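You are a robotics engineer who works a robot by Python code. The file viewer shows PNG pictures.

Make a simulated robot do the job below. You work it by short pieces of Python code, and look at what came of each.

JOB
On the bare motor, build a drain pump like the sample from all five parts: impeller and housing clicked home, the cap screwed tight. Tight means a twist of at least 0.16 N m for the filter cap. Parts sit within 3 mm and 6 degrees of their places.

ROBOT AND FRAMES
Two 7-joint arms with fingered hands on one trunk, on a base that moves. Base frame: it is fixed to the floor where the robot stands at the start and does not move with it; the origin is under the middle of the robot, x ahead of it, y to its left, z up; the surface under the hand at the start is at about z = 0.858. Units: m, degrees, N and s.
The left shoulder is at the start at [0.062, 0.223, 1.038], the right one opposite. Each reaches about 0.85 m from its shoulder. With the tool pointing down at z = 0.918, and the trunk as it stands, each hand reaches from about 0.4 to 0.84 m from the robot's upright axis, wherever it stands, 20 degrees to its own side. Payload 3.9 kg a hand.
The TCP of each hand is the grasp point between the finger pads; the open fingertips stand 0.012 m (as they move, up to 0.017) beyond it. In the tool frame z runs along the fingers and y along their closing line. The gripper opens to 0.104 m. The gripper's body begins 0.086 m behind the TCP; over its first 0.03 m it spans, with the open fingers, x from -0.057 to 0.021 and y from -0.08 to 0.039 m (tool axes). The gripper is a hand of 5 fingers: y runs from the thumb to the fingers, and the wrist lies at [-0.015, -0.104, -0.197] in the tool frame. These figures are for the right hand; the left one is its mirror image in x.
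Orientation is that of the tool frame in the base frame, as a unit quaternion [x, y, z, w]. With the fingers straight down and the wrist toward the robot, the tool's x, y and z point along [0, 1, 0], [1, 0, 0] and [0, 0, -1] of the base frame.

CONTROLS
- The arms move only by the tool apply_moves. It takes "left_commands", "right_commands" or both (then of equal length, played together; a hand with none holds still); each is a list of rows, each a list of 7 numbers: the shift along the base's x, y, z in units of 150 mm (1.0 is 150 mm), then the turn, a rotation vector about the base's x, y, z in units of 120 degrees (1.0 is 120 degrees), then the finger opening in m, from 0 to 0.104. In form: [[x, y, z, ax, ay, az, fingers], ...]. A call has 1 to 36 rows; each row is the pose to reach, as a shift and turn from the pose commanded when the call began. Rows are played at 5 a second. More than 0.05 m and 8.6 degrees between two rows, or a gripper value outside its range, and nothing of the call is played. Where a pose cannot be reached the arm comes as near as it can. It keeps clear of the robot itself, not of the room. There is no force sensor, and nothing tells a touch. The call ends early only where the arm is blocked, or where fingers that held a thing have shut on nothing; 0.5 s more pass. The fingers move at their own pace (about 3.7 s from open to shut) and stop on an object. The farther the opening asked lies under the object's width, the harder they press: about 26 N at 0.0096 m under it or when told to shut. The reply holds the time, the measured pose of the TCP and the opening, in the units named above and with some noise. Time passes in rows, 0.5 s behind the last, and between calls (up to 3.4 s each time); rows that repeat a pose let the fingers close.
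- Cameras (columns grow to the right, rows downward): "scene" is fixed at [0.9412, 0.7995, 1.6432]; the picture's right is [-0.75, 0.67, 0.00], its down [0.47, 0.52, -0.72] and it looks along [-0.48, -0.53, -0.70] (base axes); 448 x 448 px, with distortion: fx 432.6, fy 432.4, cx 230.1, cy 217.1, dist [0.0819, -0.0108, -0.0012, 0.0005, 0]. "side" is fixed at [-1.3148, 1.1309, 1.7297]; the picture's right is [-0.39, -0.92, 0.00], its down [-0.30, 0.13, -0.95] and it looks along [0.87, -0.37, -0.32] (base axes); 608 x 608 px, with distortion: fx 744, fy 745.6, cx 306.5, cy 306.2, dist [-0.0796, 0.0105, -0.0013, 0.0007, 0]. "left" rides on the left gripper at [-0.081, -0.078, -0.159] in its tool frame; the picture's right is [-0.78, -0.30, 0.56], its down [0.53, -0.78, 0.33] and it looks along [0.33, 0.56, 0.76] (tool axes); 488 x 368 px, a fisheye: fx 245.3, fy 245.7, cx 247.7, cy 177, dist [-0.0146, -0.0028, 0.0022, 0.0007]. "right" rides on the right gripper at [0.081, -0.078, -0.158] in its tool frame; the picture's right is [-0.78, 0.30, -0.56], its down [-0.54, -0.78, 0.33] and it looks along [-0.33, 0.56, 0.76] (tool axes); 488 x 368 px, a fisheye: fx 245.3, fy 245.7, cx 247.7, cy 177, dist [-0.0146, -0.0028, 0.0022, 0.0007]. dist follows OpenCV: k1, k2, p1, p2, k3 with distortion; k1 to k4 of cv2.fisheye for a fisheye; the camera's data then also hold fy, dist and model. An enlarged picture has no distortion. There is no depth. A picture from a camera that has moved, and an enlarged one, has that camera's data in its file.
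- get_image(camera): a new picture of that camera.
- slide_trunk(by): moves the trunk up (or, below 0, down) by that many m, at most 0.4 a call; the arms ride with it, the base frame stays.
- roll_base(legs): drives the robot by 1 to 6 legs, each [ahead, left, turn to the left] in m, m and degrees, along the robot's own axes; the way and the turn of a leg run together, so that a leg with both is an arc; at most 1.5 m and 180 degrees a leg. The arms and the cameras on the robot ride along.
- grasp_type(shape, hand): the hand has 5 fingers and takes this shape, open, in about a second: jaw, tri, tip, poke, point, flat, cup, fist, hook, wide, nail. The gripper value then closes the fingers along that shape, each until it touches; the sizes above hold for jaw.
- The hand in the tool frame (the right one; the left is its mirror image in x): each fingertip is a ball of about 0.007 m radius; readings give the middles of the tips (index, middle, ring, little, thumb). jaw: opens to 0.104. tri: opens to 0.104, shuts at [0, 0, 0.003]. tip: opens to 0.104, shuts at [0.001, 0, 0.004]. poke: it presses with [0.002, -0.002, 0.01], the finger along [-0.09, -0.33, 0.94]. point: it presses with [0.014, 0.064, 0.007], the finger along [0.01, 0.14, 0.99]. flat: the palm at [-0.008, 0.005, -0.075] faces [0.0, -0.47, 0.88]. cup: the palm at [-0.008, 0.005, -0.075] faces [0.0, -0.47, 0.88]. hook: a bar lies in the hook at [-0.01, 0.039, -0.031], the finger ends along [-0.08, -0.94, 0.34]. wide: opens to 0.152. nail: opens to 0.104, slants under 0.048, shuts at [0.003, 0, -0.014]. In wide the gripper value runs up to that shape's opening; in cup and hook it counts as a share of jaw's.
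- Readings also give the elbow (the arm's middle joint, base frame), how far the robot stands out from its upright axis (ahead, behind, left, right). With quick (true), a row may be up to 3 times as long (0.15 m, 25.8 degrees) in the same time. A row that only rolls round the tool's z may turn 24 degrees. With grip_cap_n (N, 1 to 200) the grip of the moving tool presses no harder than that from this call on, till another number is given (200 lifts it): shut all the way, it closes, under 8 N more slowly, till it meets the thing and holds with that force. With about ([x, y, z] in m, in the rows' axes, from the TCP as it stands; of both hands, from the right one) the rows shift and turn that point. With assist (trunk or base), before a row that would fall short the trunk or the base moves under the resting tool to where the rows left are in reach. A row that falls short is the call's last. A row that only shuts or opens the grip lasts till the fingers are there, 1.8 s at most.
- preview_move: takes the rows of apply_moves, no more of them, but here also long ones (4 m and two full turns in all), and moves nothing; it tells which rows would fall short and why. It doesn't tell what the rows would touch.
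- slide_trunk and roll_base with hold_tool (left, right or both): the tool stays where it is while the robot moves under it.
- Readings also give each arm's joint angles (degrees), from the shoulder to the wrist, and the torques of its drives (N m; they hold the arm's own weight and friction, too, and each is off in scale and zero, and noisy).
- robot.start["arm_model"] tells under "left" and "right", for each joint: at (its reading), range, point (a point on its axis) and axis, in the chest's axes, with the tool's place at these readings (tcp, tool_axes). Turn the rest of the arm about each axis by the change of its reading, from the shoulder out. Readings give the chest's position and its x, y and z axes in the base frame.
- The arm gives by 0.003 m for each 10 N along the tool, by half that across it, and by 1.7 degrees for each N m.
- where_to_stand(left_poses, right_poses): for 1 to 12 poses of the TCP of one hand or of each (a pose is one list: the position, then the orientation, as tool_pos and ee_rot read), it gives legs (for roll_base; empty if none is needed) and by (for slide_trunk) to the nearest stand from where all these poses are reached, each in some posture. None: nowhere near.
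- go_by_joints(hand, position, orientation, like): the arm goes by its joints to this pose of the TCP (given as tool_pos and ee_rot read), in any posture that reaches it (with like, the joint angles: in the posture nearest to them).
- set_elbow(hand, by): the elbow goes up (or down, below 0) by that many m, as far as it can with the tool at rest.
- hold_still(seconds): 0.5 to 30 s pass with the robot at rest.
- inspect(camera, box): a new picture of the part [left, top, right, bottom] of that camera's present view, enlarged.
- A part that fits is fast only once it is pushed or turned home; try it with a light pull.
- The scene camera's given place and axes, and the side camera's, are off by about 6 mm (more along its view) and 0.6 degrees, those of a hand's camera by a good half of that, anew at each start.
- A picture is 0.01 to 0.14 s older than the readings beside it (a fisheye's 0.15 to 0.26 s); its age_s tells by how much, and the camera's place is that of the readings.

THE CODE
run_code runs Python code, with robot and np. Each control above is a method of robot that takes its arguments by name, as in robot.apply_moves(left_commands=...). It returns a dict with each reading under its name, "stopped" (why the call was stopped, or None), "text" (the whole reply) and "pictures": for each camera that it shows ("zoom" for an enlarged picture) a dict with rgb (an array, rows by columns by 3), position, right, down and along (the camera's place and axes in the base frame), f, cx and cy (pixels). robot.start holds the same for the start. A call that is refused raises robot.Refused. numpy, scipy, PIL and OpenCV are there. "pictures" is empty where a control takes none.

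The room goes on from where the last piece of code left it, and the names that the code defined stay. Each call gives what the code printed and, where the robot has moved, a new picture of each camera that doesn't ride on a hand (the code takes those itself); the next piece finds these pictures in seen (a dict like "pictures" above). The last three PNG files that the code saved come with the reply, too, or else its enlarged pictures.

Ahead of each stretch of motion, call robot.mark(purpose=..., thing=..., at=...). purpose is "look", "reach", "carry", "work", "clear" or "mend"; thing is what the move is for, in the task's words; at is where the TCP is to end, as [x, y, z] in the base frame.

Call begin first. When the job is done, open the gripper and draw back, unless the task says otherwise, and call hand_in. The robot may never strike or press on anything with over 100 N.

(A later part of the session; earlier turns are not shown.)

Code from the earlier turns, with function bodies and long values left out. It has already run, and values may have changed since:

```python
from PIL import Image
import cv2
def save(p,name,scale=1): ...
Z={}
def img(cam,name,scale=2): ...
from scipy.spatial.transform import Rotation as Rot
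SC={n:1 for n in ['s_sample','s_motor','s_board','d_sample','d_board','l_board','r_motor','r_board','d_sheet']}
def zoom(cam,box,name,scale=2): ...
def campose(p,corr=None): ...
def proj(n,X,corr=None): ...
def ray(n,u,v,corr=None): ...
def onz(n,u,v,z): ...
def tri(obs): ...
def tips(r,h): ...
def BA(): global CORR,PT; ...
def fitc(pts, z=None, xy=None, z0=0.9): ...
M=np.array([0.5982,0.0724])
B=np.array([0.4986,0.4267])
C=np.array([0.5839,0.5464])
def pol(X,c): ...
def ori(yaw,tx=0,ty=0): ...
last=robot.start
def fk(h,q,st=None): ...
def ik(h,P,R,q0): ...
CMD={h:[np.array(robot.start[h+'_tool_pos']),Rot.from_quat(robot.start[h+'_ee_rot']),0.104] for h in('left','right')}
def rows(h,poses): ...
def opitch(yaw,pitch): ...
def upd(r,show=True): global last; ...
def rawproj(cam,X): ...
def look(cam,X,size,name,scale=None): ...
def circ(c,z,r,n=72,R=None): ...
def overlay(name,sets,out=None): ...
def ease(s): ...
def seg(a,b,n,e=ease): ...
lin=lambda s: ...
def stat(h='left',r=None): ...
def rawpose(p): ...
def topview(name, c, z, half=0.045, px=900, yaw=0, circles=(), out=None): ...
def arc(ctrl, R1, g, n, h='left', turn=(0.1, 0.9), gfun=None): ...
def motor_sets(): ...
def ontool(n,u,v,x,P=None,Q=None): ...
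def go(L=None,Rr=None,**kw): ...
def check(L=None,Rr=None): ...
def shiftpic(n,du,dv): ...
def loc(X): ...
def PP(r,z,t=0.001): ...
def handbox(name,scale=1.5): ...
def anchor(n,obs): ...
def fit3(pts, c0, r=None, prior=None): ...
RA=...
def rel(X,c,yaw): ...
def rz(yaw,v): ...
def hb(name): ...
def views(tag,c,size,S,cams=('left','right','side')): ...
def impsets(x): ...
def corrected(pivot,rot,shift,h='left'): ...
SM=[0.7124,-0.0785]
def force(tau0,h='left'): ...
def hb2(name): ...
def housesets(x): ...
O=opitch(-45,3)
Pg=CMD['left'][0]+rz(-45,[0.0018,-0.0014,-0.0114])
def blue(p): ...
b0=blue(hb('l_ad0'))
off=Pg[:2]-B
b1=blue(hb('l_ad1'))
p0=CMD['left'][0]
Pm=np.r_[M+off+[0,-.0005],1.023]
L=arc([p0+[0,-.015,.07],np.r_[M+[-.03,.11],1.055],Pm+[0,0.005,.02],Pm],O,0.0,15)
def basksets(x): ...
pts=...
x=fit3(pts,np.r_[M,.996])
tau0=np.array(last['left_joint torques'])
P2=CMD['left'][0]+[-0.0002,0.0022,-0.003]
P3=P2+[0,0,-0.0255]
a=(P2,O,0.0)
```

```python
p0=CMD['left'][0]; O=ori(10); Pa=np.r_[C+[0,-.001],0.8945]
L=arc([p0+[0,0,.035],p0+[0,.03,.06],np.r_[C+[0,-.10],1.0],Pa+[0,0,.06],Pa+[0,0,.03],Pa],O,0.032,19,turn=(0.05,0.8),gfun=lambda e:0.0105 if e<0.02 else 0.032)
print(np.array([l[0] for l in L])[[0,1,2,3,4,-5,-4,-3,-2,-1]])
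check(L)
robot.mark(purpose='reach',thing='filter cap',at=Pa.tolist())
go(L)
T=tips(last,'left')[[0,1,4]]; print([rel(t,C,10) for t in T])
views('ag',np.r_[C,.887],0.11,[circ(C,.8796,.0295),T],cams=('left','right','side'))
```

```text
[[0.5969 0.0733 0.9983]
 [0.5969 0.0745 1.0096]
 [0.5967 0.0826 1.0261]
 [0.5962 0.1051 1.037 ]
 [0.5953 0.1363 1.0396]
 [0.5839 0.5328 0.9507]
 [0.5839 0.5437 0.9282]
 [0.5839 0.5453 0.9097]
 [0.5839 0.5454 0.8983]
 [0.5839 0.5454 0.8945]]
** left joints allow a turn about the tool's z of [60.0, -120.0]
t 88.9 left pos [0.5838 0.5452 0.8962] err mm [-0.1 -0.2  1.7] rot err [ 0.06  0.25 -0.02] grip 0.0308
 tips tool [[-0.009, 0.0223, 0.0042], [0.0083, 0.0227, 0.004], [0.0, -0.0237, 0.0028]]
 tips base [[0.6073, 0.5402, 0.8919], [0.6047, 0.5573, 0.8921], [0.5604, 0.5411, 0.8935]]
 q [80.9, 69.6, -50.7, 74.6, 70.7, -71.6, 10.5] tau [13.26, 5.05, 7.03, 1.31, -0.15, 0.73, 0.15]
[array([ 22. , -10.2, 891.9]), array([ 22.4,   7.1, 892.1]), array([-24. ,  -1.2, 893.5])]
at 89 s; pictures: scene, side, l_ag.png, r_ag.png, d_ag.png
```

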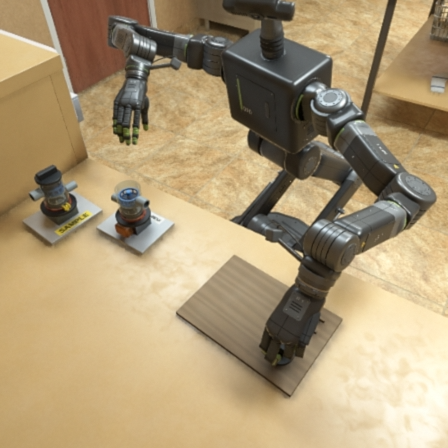

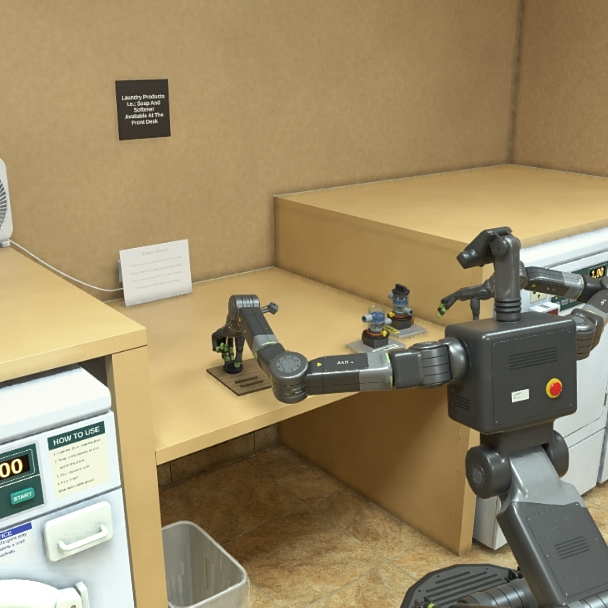

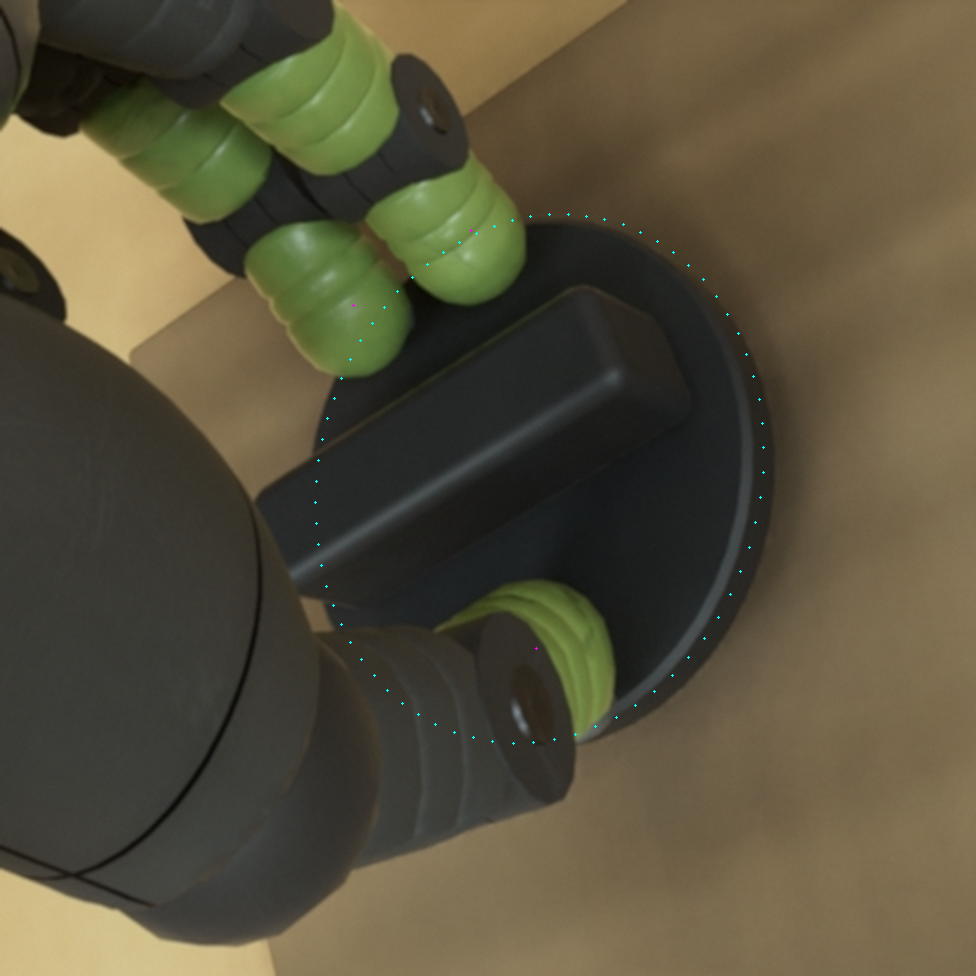

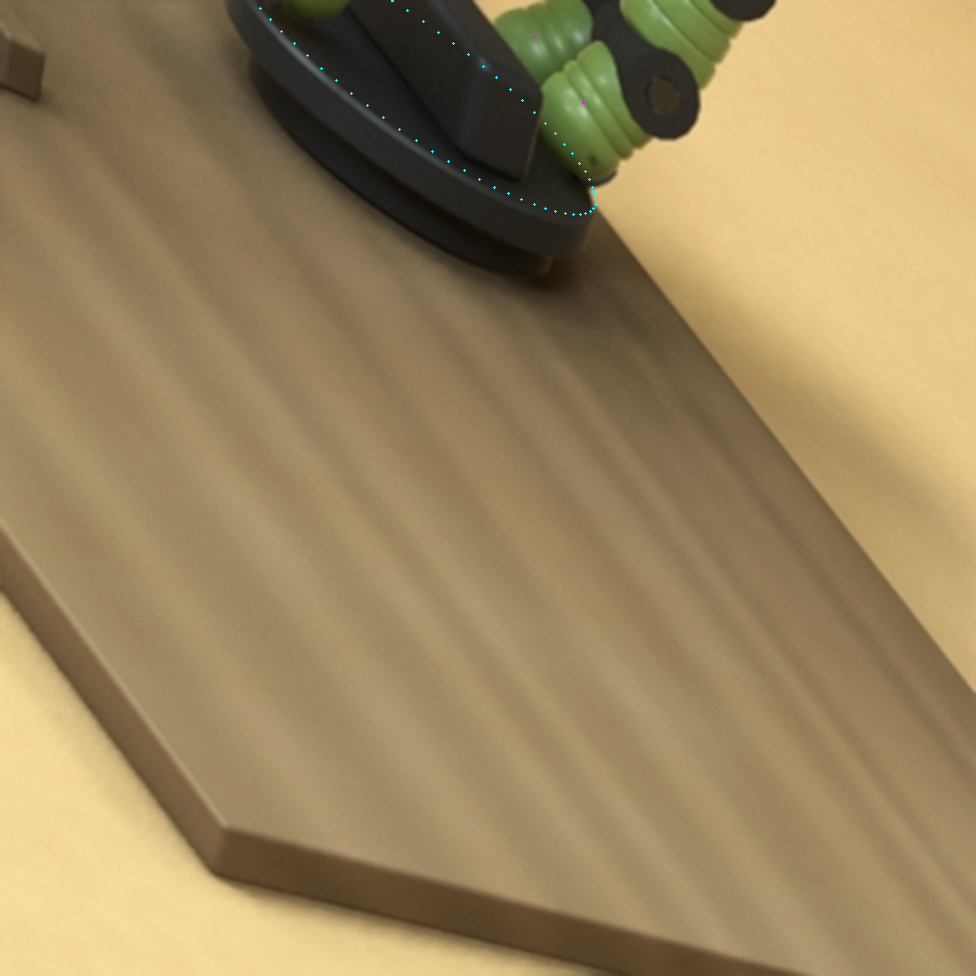

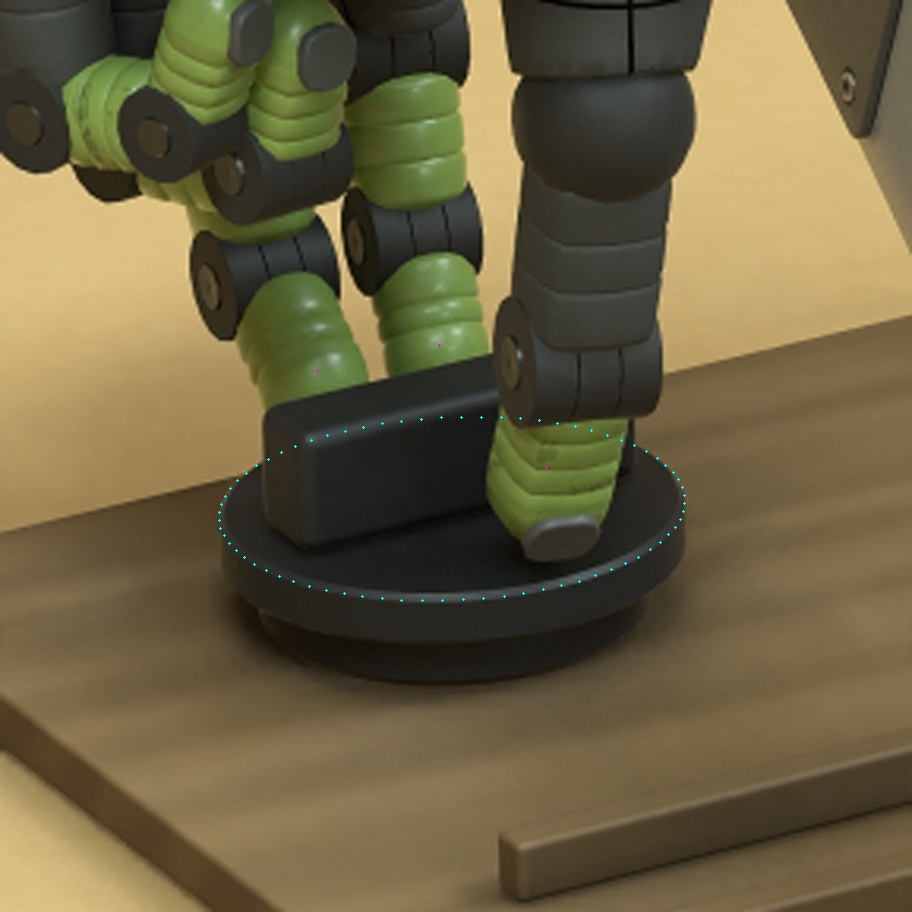

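```python
Pg=CMD['left'][0]+rz(10,[0.0003,0.0012,-0.001])
go([(Pg,O,0.026),(Pg,O,0.026),(Pg,O,0.0)],grip_cap_n=10)
hb('l_ah0')
p0=CMD['left'][0]
for y0 in (90,80,70):
    Pm=np.r_[M,1.0235]
    L=arc([p0+[0,0,.05],p0+[0,-.04,.13],np.r_[M+[0,.12],1.06],Pm+[0,0.005,.025],Pm],ori(y0),0.0,22)
    print(y0,robot.preview_move(left_commands=rows('left',L+[(np.r_[M,1.01],ori(y),0.0) for y in np.linspace(y0,-110,8)]))['text'].split('\n')[0])
q=np.array(last['left_joint angles'])
for p,R_,g in L[::3]:
    q,e=ik('left',p,R_,q); pts=fk('left',q)[2]; print(q.round(0),pts[3],pts[5])
```

```text
** left joints allow a turn about the tool's z of [60.0, -120.0]
t 91.1 left pos [0.5844 0.5474 0.8924] err mm [ 0.4  0.8 -1.1] rot err [ 0.06  0.25 -0.02] grip 0.0085
 tips tool [[-0.0091, 0.0106, 0.0035], [0.0093, 0.01, 0.0039], [0.0002, -0.0129, 0.0025]]
 tips base [[0.5964, 0.5403, 0.8888], [0.5926, 0.5583, 0.8885], [0.5716, 0.5454, 0.89]]
 q [80.8, 69.5, -50.6, 74.2, 70.7, -71.3, 10.1] tau [13.12, 5.17, 7.12, 1.27, -0.13, 0.8, 0.15]
90 every row is in reach
80 every row is in reach
70 every row is in reach
[ 81.  70. -51.  74.  71. -71.  10.] [0.1886 0.5248 1.0074] [0.4786 0.5433 1.0936]
[ 88.  69. -52.  74.  71. -77.  10.] [0.1983 0.5217 1.0203] [0.4787 0.5368 1.1344]
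[101.  64. -60.  80.  65. -88.  29.] [0.2216 0.5105 1.0482] [0.4823 0.465  1.1961]
[119.  55. -81.  87.  65. -98.  60.] [0.2595 0.4777 1.1055] [0.4953 0.3338 1.2303]
[ 135.   35. -105.   83.   79. -101.   90.] [0.2976 0.3952 1.1914] [0.5164 0.1924 1.2455]
[ 140.   13. -118.   70.   96. -103.  107.] [0.3201 0.2811 1.2352] [0.5388 0.0716 1.2488]
[ 139.    0. -122.   58.  104. -104.  112.] [0.3294 0.2061 1.231 ] [ 0.5483 -0.0035  1.2379]
[ 137.   -2. -122.   58.  105. -103.  114.] [0.3336 0.1934 1.2235] [ 0.5484 -0.0206  1.2207]
at 91 s; pictures: scene, side, l_ah0.png
```

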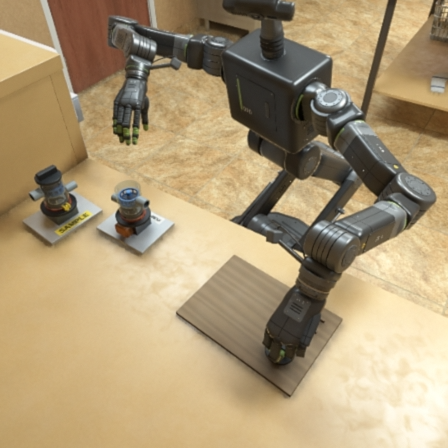

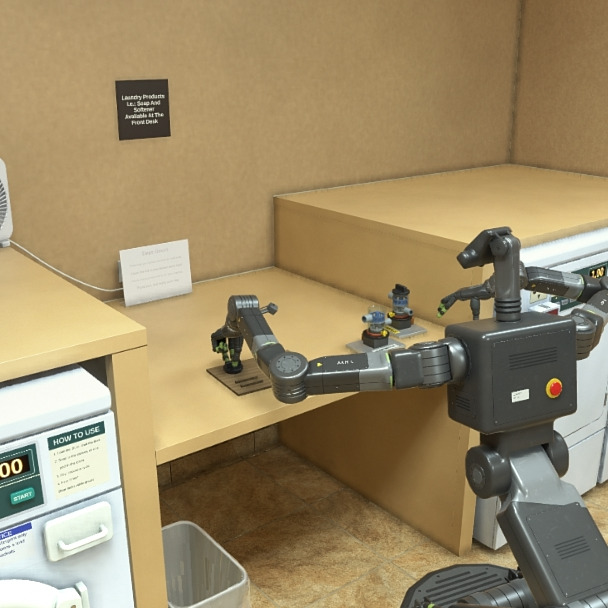

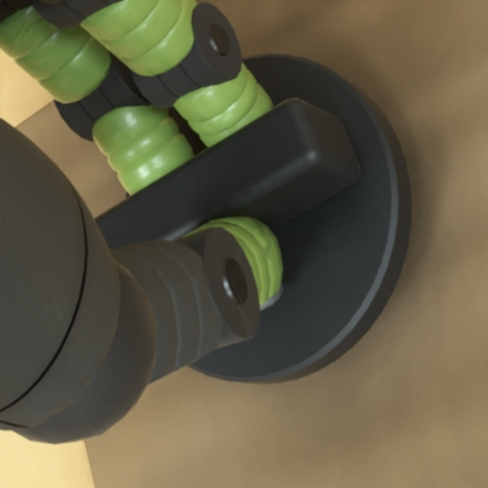

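```python
O=ori(85)
L=arc([p0+[0,0,.05],p0+[0,-.04,.13],np.r_[M+[0,.12],1.06],Pm+[0,0.005,.025],Pm],O,0.0,22)
check(L)
robot.mark(purpose='carry',thing='filter cap',at=[float(M[0]),float(M[1]),1.012])
go(L)
def capsets(x):
    Rm=Rot.from_rotvec([x[3],x[4],0]); nz=Rm.apply([0,0,1]); o=[]
    for r,dz,n in [(.0295,0,60),(.0295,-.006,60)]:
        c=x[:3]+nz*dz; o.append(circ(c,c[2],r,n,Rm))
    return o
views('ai',np.r_[M,.985],0.13,capsets(np.r_[M,1.01,0,0])[:1]+[circ(M,.9892,.0295,36)],cams=('left','scene','right','side'))
```

```text
** left joints allow a turn about the tool's z of [200.0, -10.0]
t 96.7 left pos [0.598  0.0742 1.0238] err mm [-0.2  1.8  0.3] rot err [ 0.22 -0.12 -0.16] grip 0.0077
 tips tool [[-0.0091, 0.0106, 0.0035], [0.0093, 0.01, 0.0039], [0.0002, -0.0129, 0.0025]]
 tips base [[0.608, 0.084, 1.0204], [0.5896, 0.085, 1.0199], [0.5966, 0.0614, 1.0212]]
 q [131.4, -5.6, -117.4, 45.8, 101.4, -114.5, 122.0] tau [19.3, 2.5, 3.36, -4.34, -0.64, -0.45, 0.12]
at 97 s; pictures: scene, side, s_ai.png, r_ai.png, d_ai.png
```

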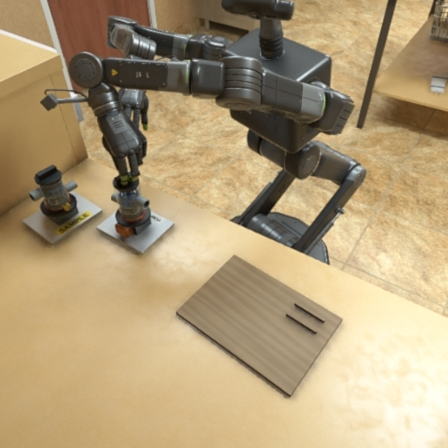

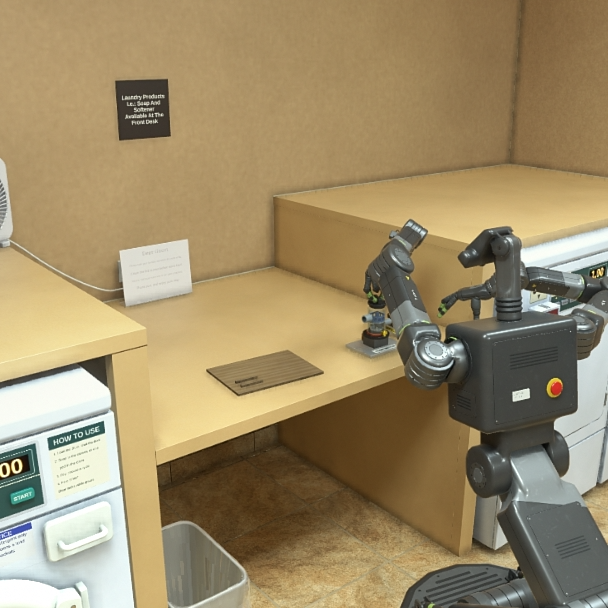

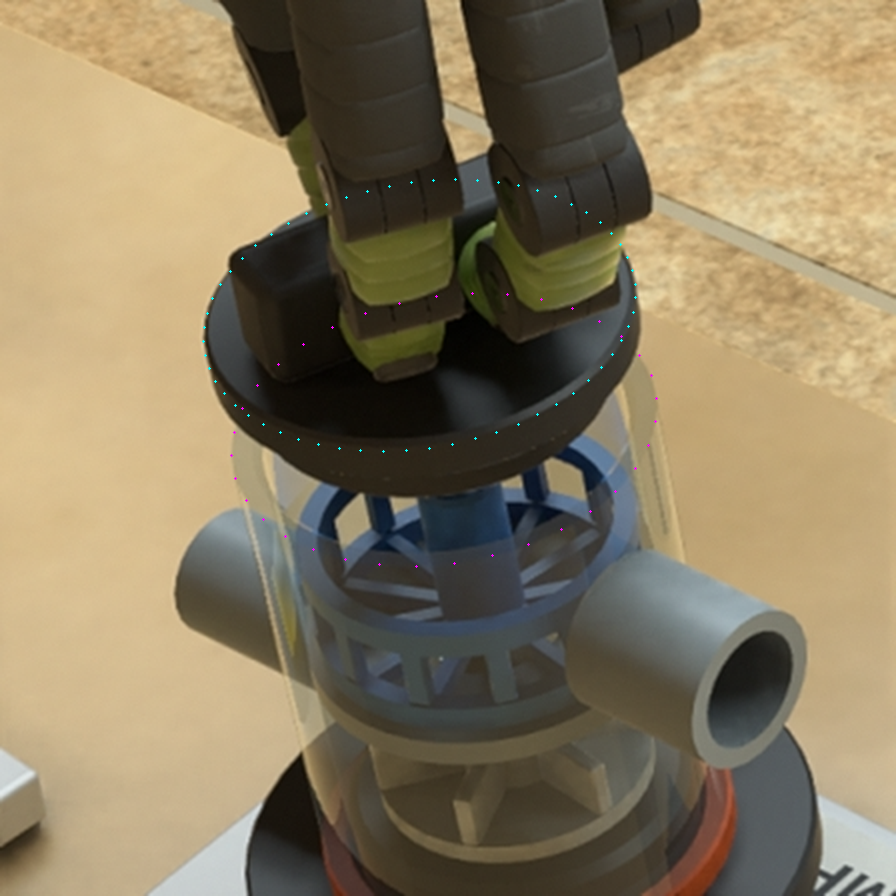

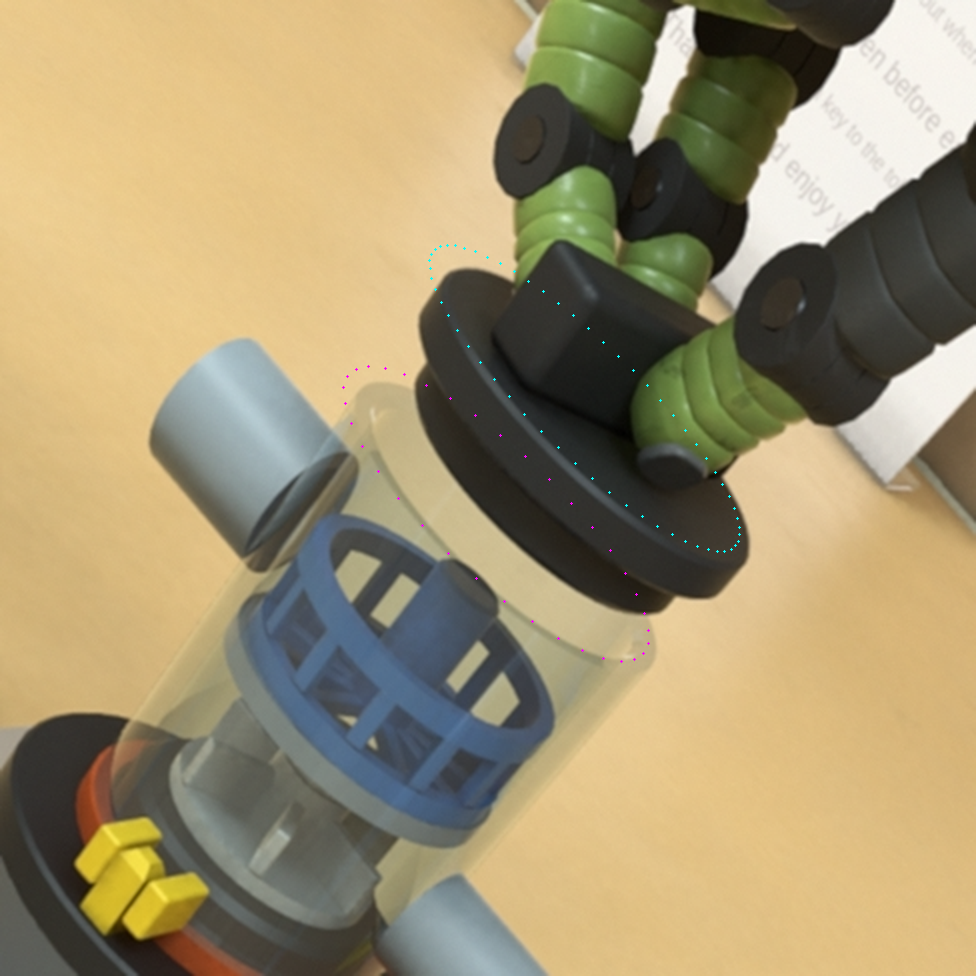

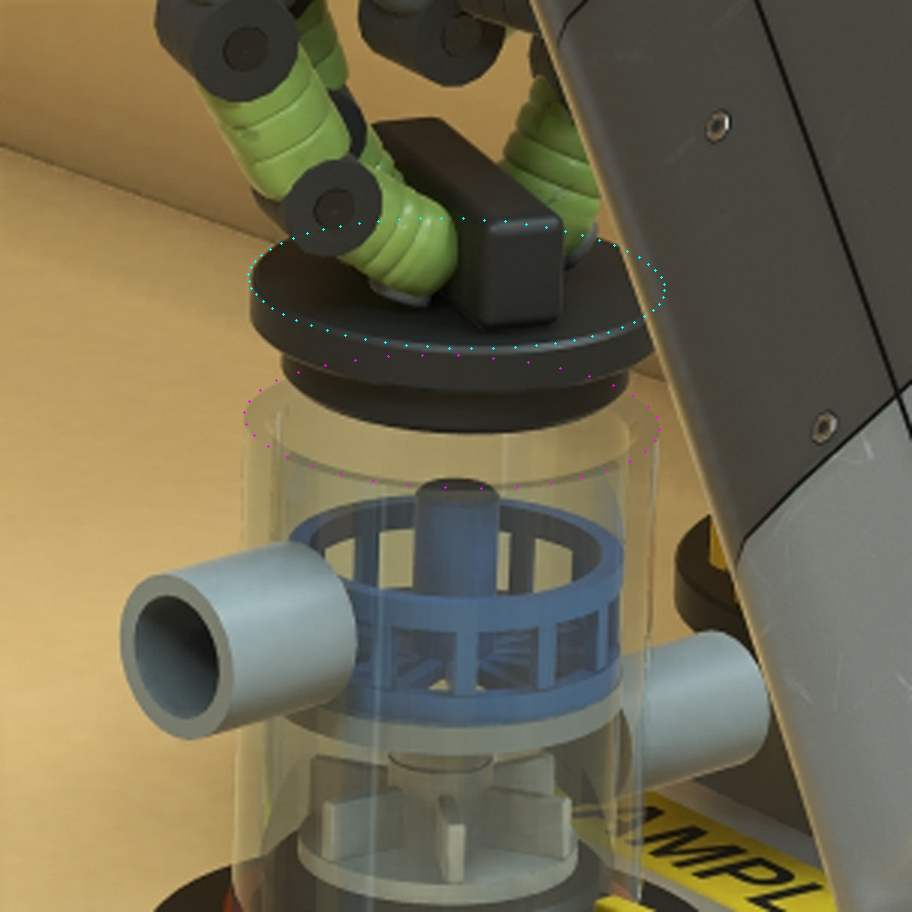

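```python
anchor('r_ai',[(RA['lugL'],80,904),(RA['lugR'],108,935),(RA['lugT'],150,845)])
pts=[('d_ai',[(249,285),(460,345),(350,331),(570,341),(285,240)],.0295,0),('d_ai',[(250,318),(460,391),(350,374),(580,383)],.0295,-.006),('d_ai',[(455,433),(340,412),(580,416),(282,362),(629,378)],.0247,-.0142),
('s_ai',[(204,335),(380,440),(540,404),(634,285),(280,420)],.0295,0),('r_ai',[(465,269),(748,535),(560,470)],.0295,0),('r_ai',[(419,330),(700,599)],.0295,-.006)]
x=fit3(pts,np.r_[M,1.01])
```

```text
r_ai shift [10.2 10. ] [[-0.1, -2.3], [0.1, 1.0], [0.1, 1.4]]
centre [0.5979 0.0717 1.0101] off M mm [-0.35 -0.67] tilt rotvec deg [ 1.4 -0.8] res [  8.5  -3.   -0.5  -3.7  -0.7   2.9   2.5   1.5  -0.1   0.5   0.2  -6.7   1.3   1.5  -0.8  -2.9  -0.9  -0.8  -5.4 -14.7  -1.5   8.4  -0.7   0.2]
at 97 s; pictures: none, as the robot has not moved
```

```python
tau0=np.array(last['left_joint torques'])
P2=np.r_[M+[0.0002,0.0003],1.0095]
go(seg(CMD['left'],(P2,O,0.0),6)); force(tau0)
views('aj',np.r_[M,.985],0.13,capsets(np.r_[M,.9958,0,0])[:1],cams=('scene','right','side'))
```

```text
** left joints allow a turn about the tool's z of [200.0, -10.0]
t 98.2 left pos [0.5988 0.075  1.0144] err mm [0.4 2.3 4.9] rot err [ 0.21 -0.35 -0.04] grip 0.008
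 tips tool [[-0.0084, 0.0091, 0.004], [0.0093, 0.01, 0.0039], [0.0002, -0.0129, 0.0025]]
 tips base [[0.608, 0.0833, 1.0105], [0.5904, 0.0858, 1.0105], [0.5975, 0.0622, 1.0118]]
 q [129.4, -4.3, -114.2, 47.6, 98.0, -114.9, 124.0] tau [12.96, 1.9, 2.49, -1.89, 0.56, -0.51, -0.05]
force by hand [ -2.6   1.1 -11.5] dtau [-6.34 -0.6  -0.87  2.45  1.2  -0.06 -0.17]
at 98 s; pictures: scene, side, s_aj.png, r_aj.png, d_aj.png
```

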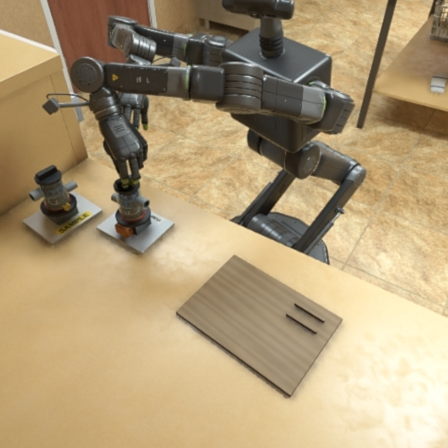

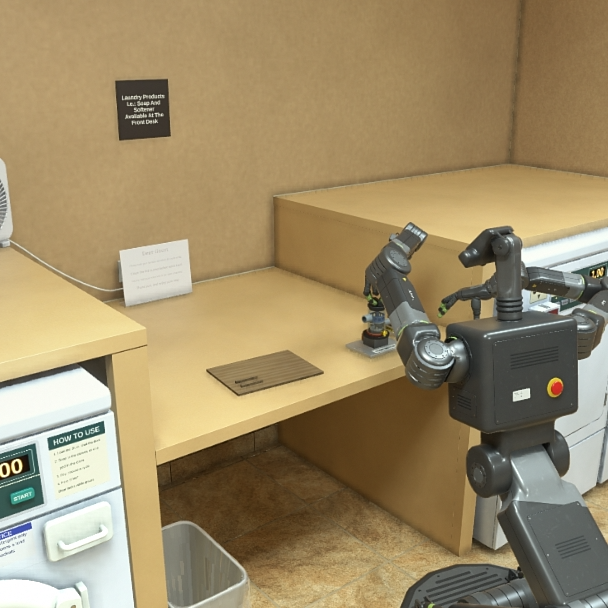

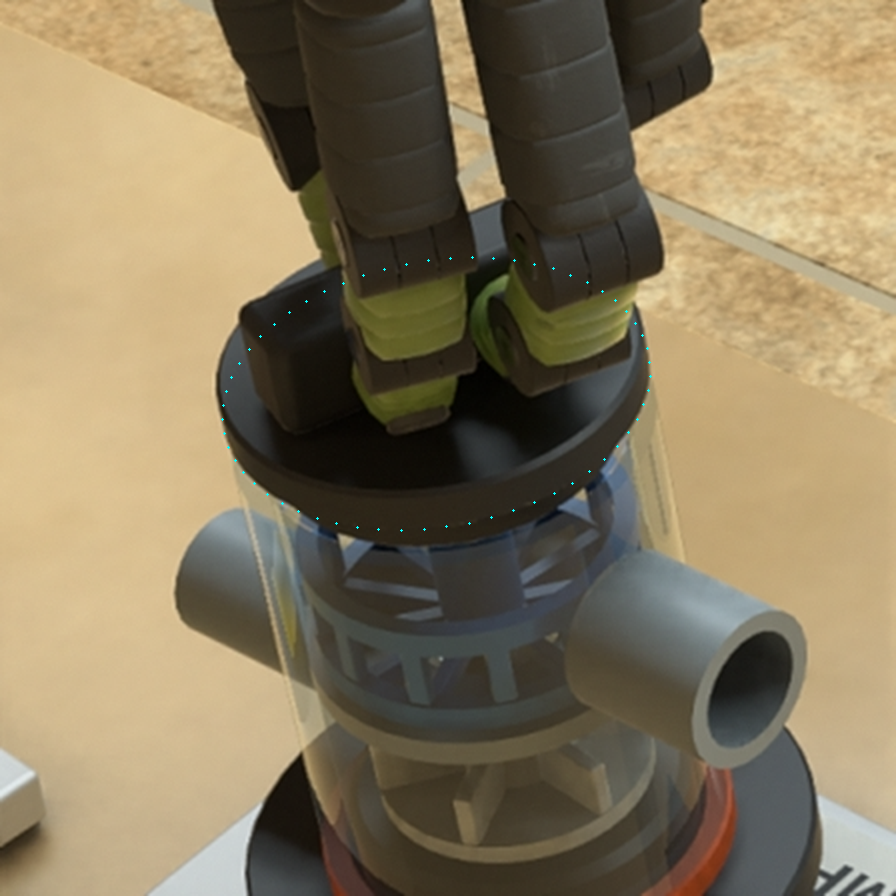

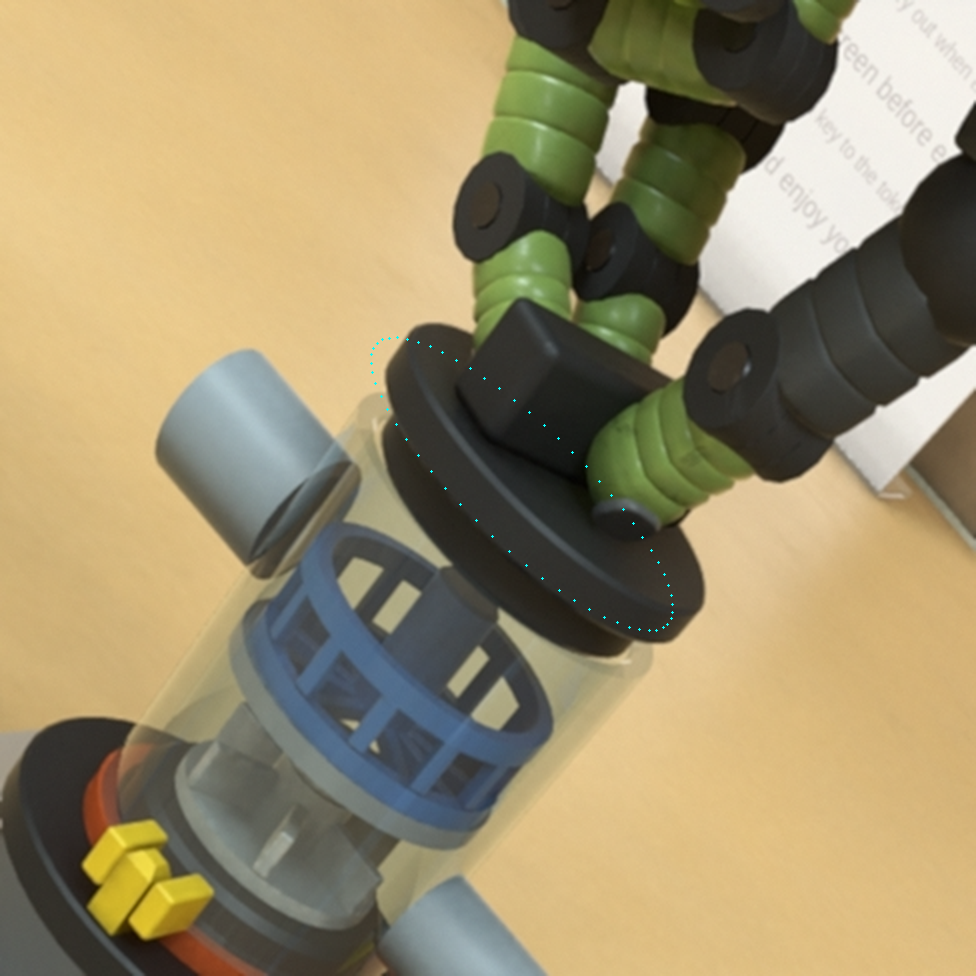

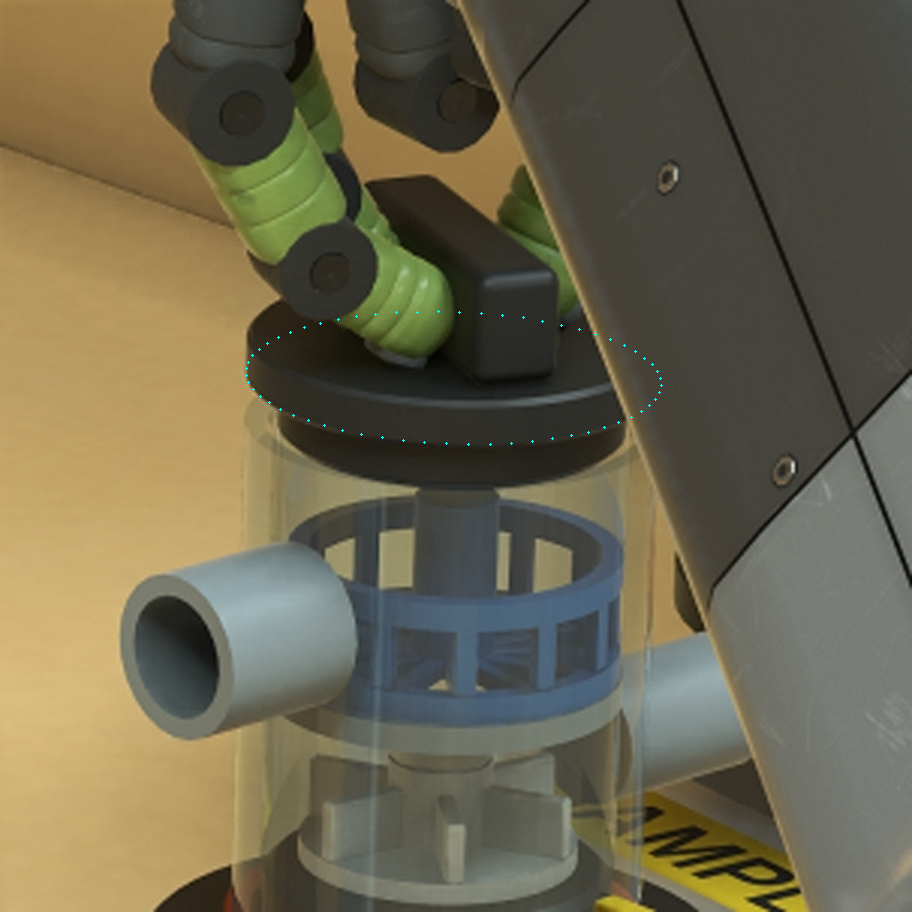

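```python
def turn(y0,y1,z0,z1,n,g=0.0,xy=None):
    xy=CMD['left'][0][:2] if xy is None else xy
    w=np.minimum(np.minimum(np.arange(1,n+1),np.arange(n,0,-1)),3.0); s=np.cumsum(w)/w.sum()
    return [(np.r_[xy,z0+(z1-z0)*e],ori(y0+(y1-y0)*e),g) for e in s]
robot.mark(purpose='work',thing='filter cap',at=[float(M[0]),float(M[1]),1.012])
go(turn(85,-10,1.012,1.0108,14,xy=M+[0,0.0002]),grip_cap_n=12)
views('ak',np.r_[M,.975],0.15,capsets(np.r_[M,.9958,0,0])[:1]+[circ(M,.9098,.0418)],cams=('scene','right','side'))
```

```text
** left joints allow a turn about the tool's z of [110.0, -110.0]
t 101.3 left pos [0.5991 0.073  1.0131] err mm [0.9 0.4 2.3] rot err [-0.07 -0.81  0.18] grip 0.0077
 tips tool [[-0.0093, 0.0105, 0.0048], [0.0093, 0.01, 0.0039], [0.0001, -0.0126, 0.0037]]
 tips base [[0.6079, 0.062, 1.0084], [0.6106, 0.0805, 1.0094], [0.5868, 0.0752, 1.0092]]
 q [127.9, 27.9, -98.0, 88.7, 84.2, -71.9, 53.8] tau [14.01, -1.5, 5.67, -1.4, 0.63, -0.33, -0.03]
at 101 s; pictures: scene, side, s_ak.png, r_ak.png, d_ak.png
```

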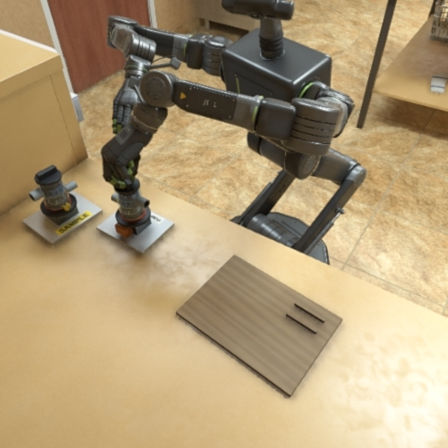

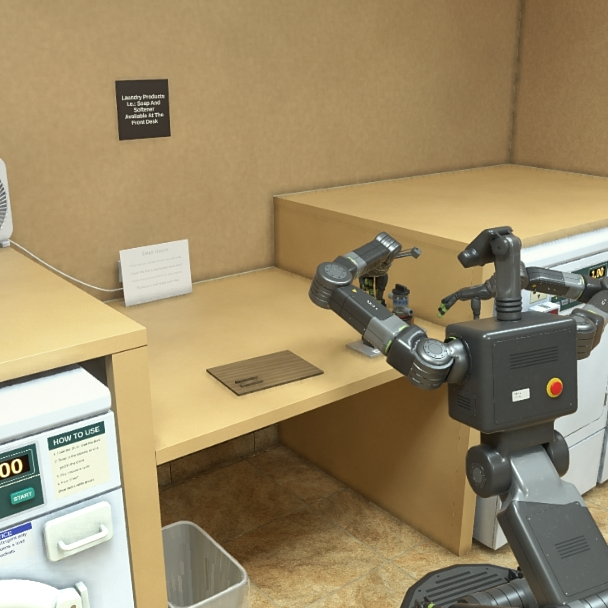

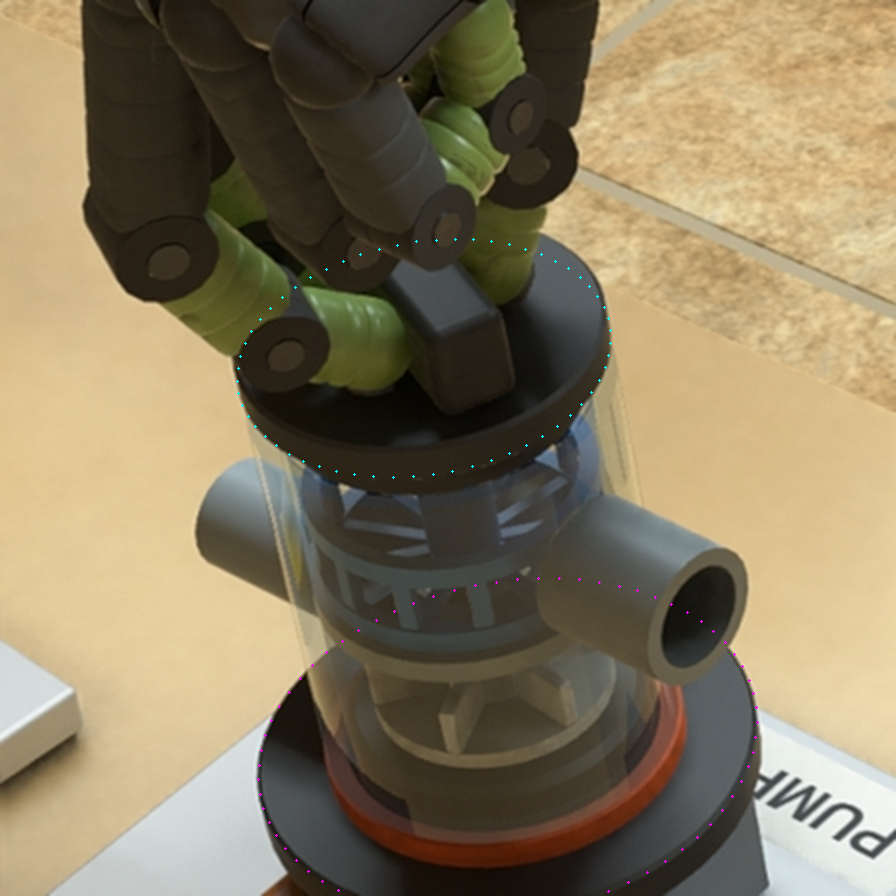

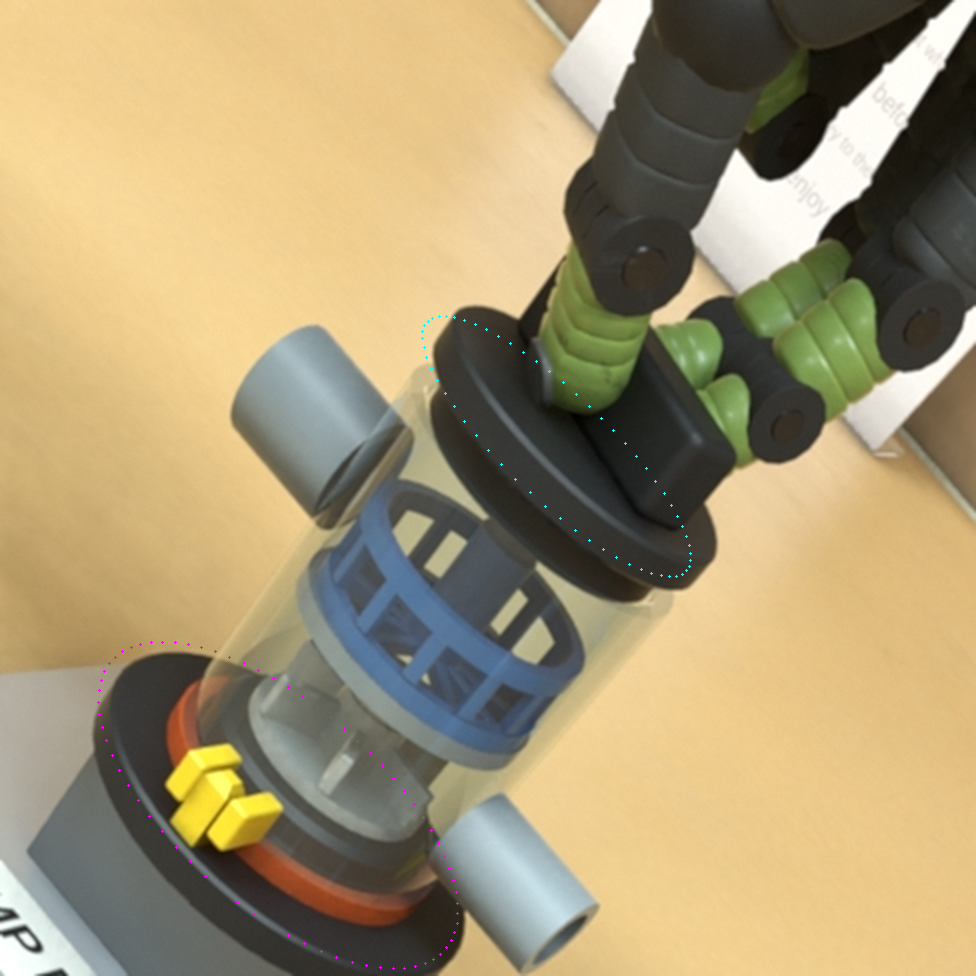

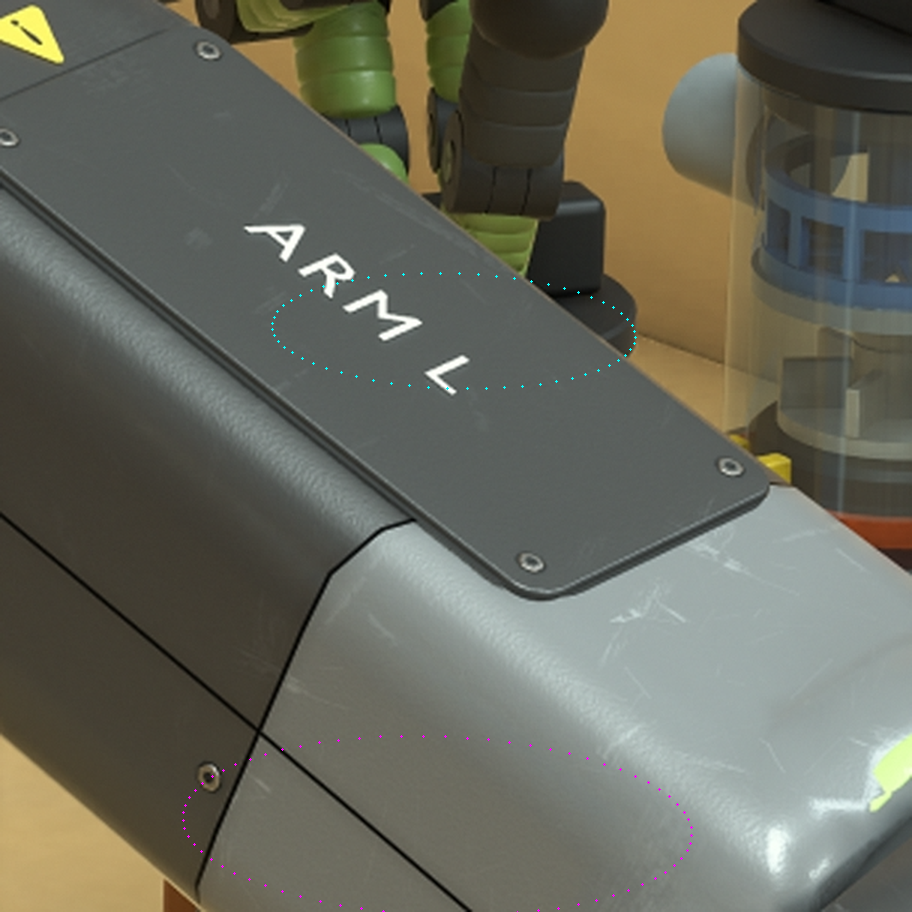

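```python
L=turn(-10,-103,1.011,1.0102,13,xy=M+[0.0006,0.0]); check(L); go(L)
views('al',np.r_[M,.975],0.15,capsets(np.r_[M,.9958,0,0])[:1]+[circ(M,.9098,.0418)],cams=('scene','right'))
hb('l_al')
```

```text
** left joints allow a turn about the tool's z of [20.0, -200.0]
t 104.2 left pos [0.5991 0.0727 1.0132] err mm [0.3 0.3 3. ] rot err [-0.61 -0.28  0.03] grip 0.0078
 tips tool [[-0.0092, 0.0098, 0.0043], [0.0075, 0.01, 0.0042], [0.0004, -0.0124, 0.0031]]
 tips base [[0.588, 0.0652, 1.0089], [0.6042, 0.0612, 1.0091], [0.6023, 0.0847, 1.01]]
 q [111.8, 16.1, -75.4, 44.8, 121.0, -96.1, -65.4] tau [18.9, 0.01, 3.94, -0.18, 0.33, -0.98, 0.15]
at 104 s; pictures: scene, side, s_al.png, r_al.png, l_al.png
```

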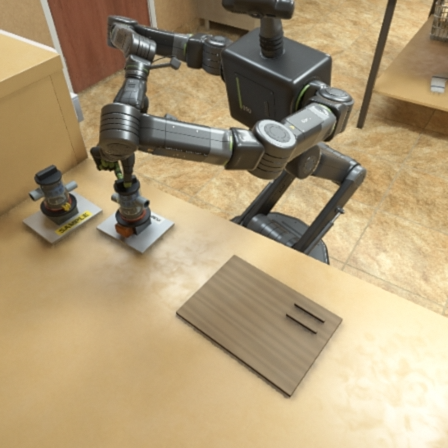

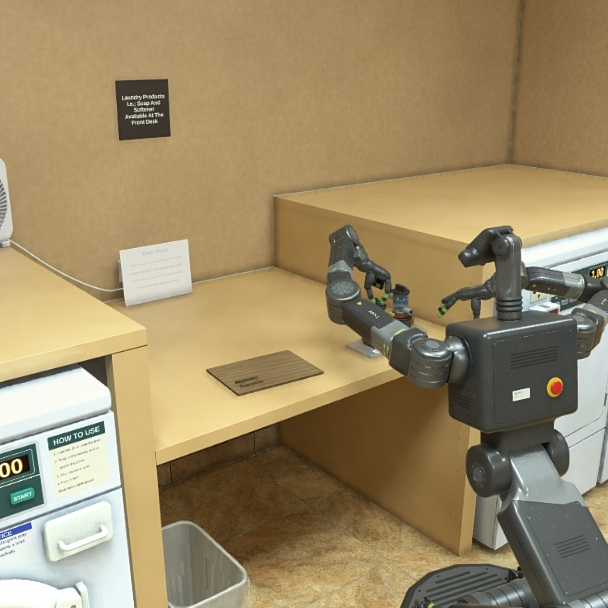

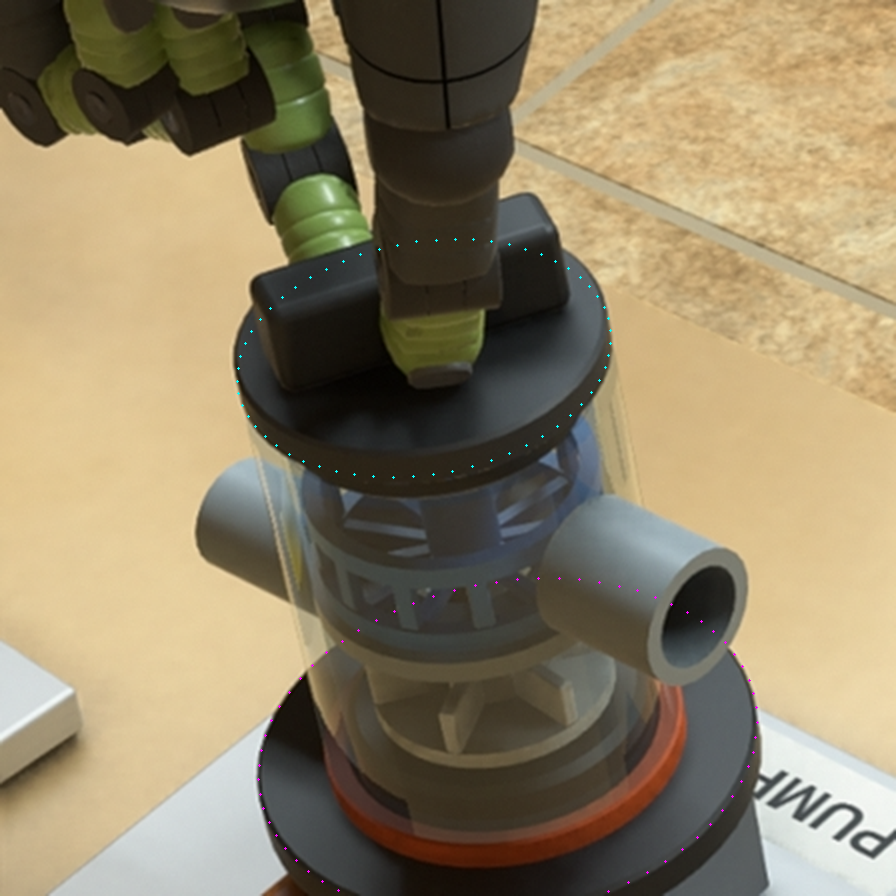

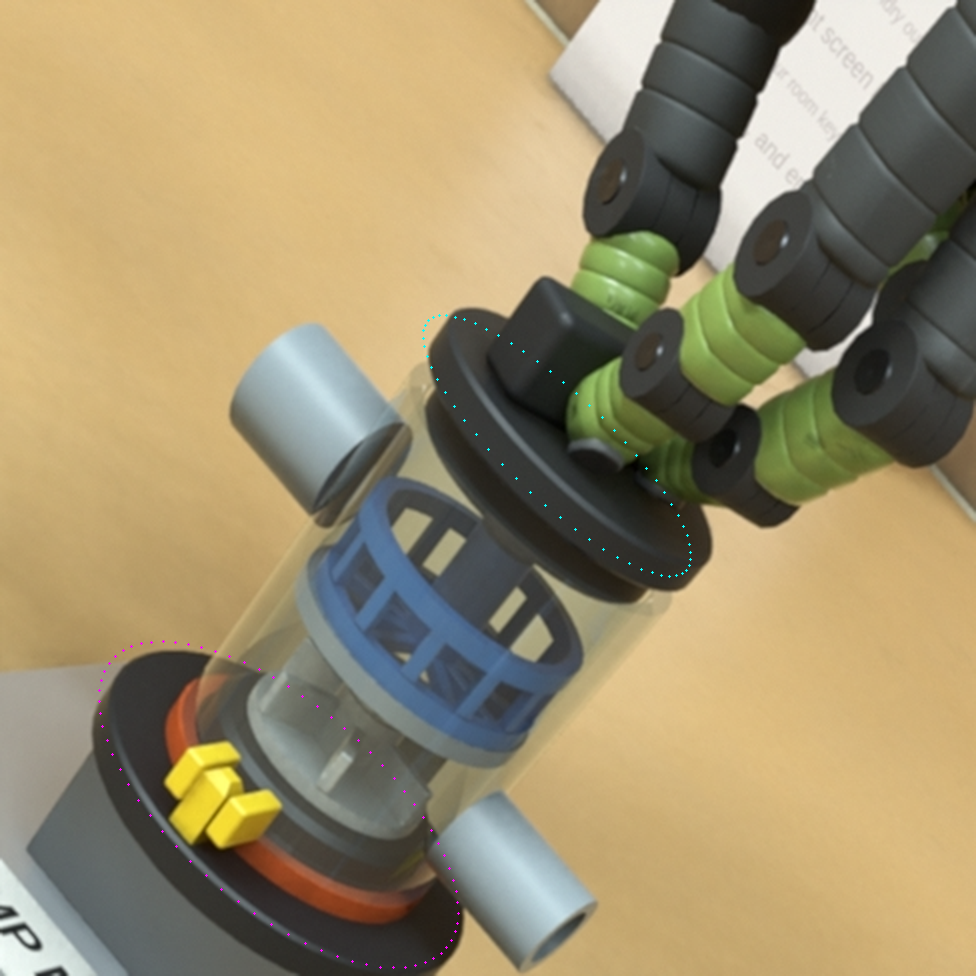

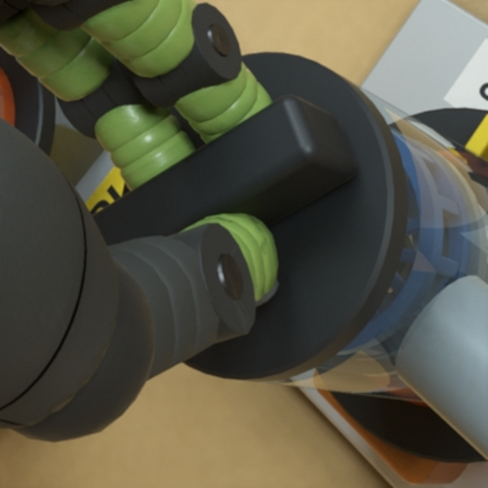

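```python
def unwrap(name,r,az,zr=(0.975,1.01),c=None,k=16):
    c=M if c is None else c
    A,Zz=np.meshgrid(np.radians(np.linspace(az[0],az[1],300)),np.arange(zr[1],zr[0],-0.001/k))
    X=np.c_[(c[0]+r*np.cos(A)).ravel(),(c[1]+r*np.sin(A)).ravel(),Zz.ravel()]
    uv=((proj(name,X)+0.5)/SC[name]-0.5).astype(np.float32)
    im=cv2.remap(np.asarray(Z[name]['rgb']).astype(np.uint8),uv[:,0].reshape(A.shape),uv[:,1].reshape(A.shape),cv2.INTER_CUBIC)
    im=(255*(im/255.)**0.55).astype(np.uint8); im[::5*k,::6]=[0,255,255]; return im
look('scene',np.r_[SM,.985],0.13,'s_smp')
Image.fromarray(np.hstack([unwrap(n,.0297,(-10,140)) for n in ('s_aj','s_ak','s_al')]+[unwrap('s_smp',.0297,(0,150),c=SM)])).save('unw.png')
```

```text
at 104 s; pictures: s_smp.png, unw.png
```

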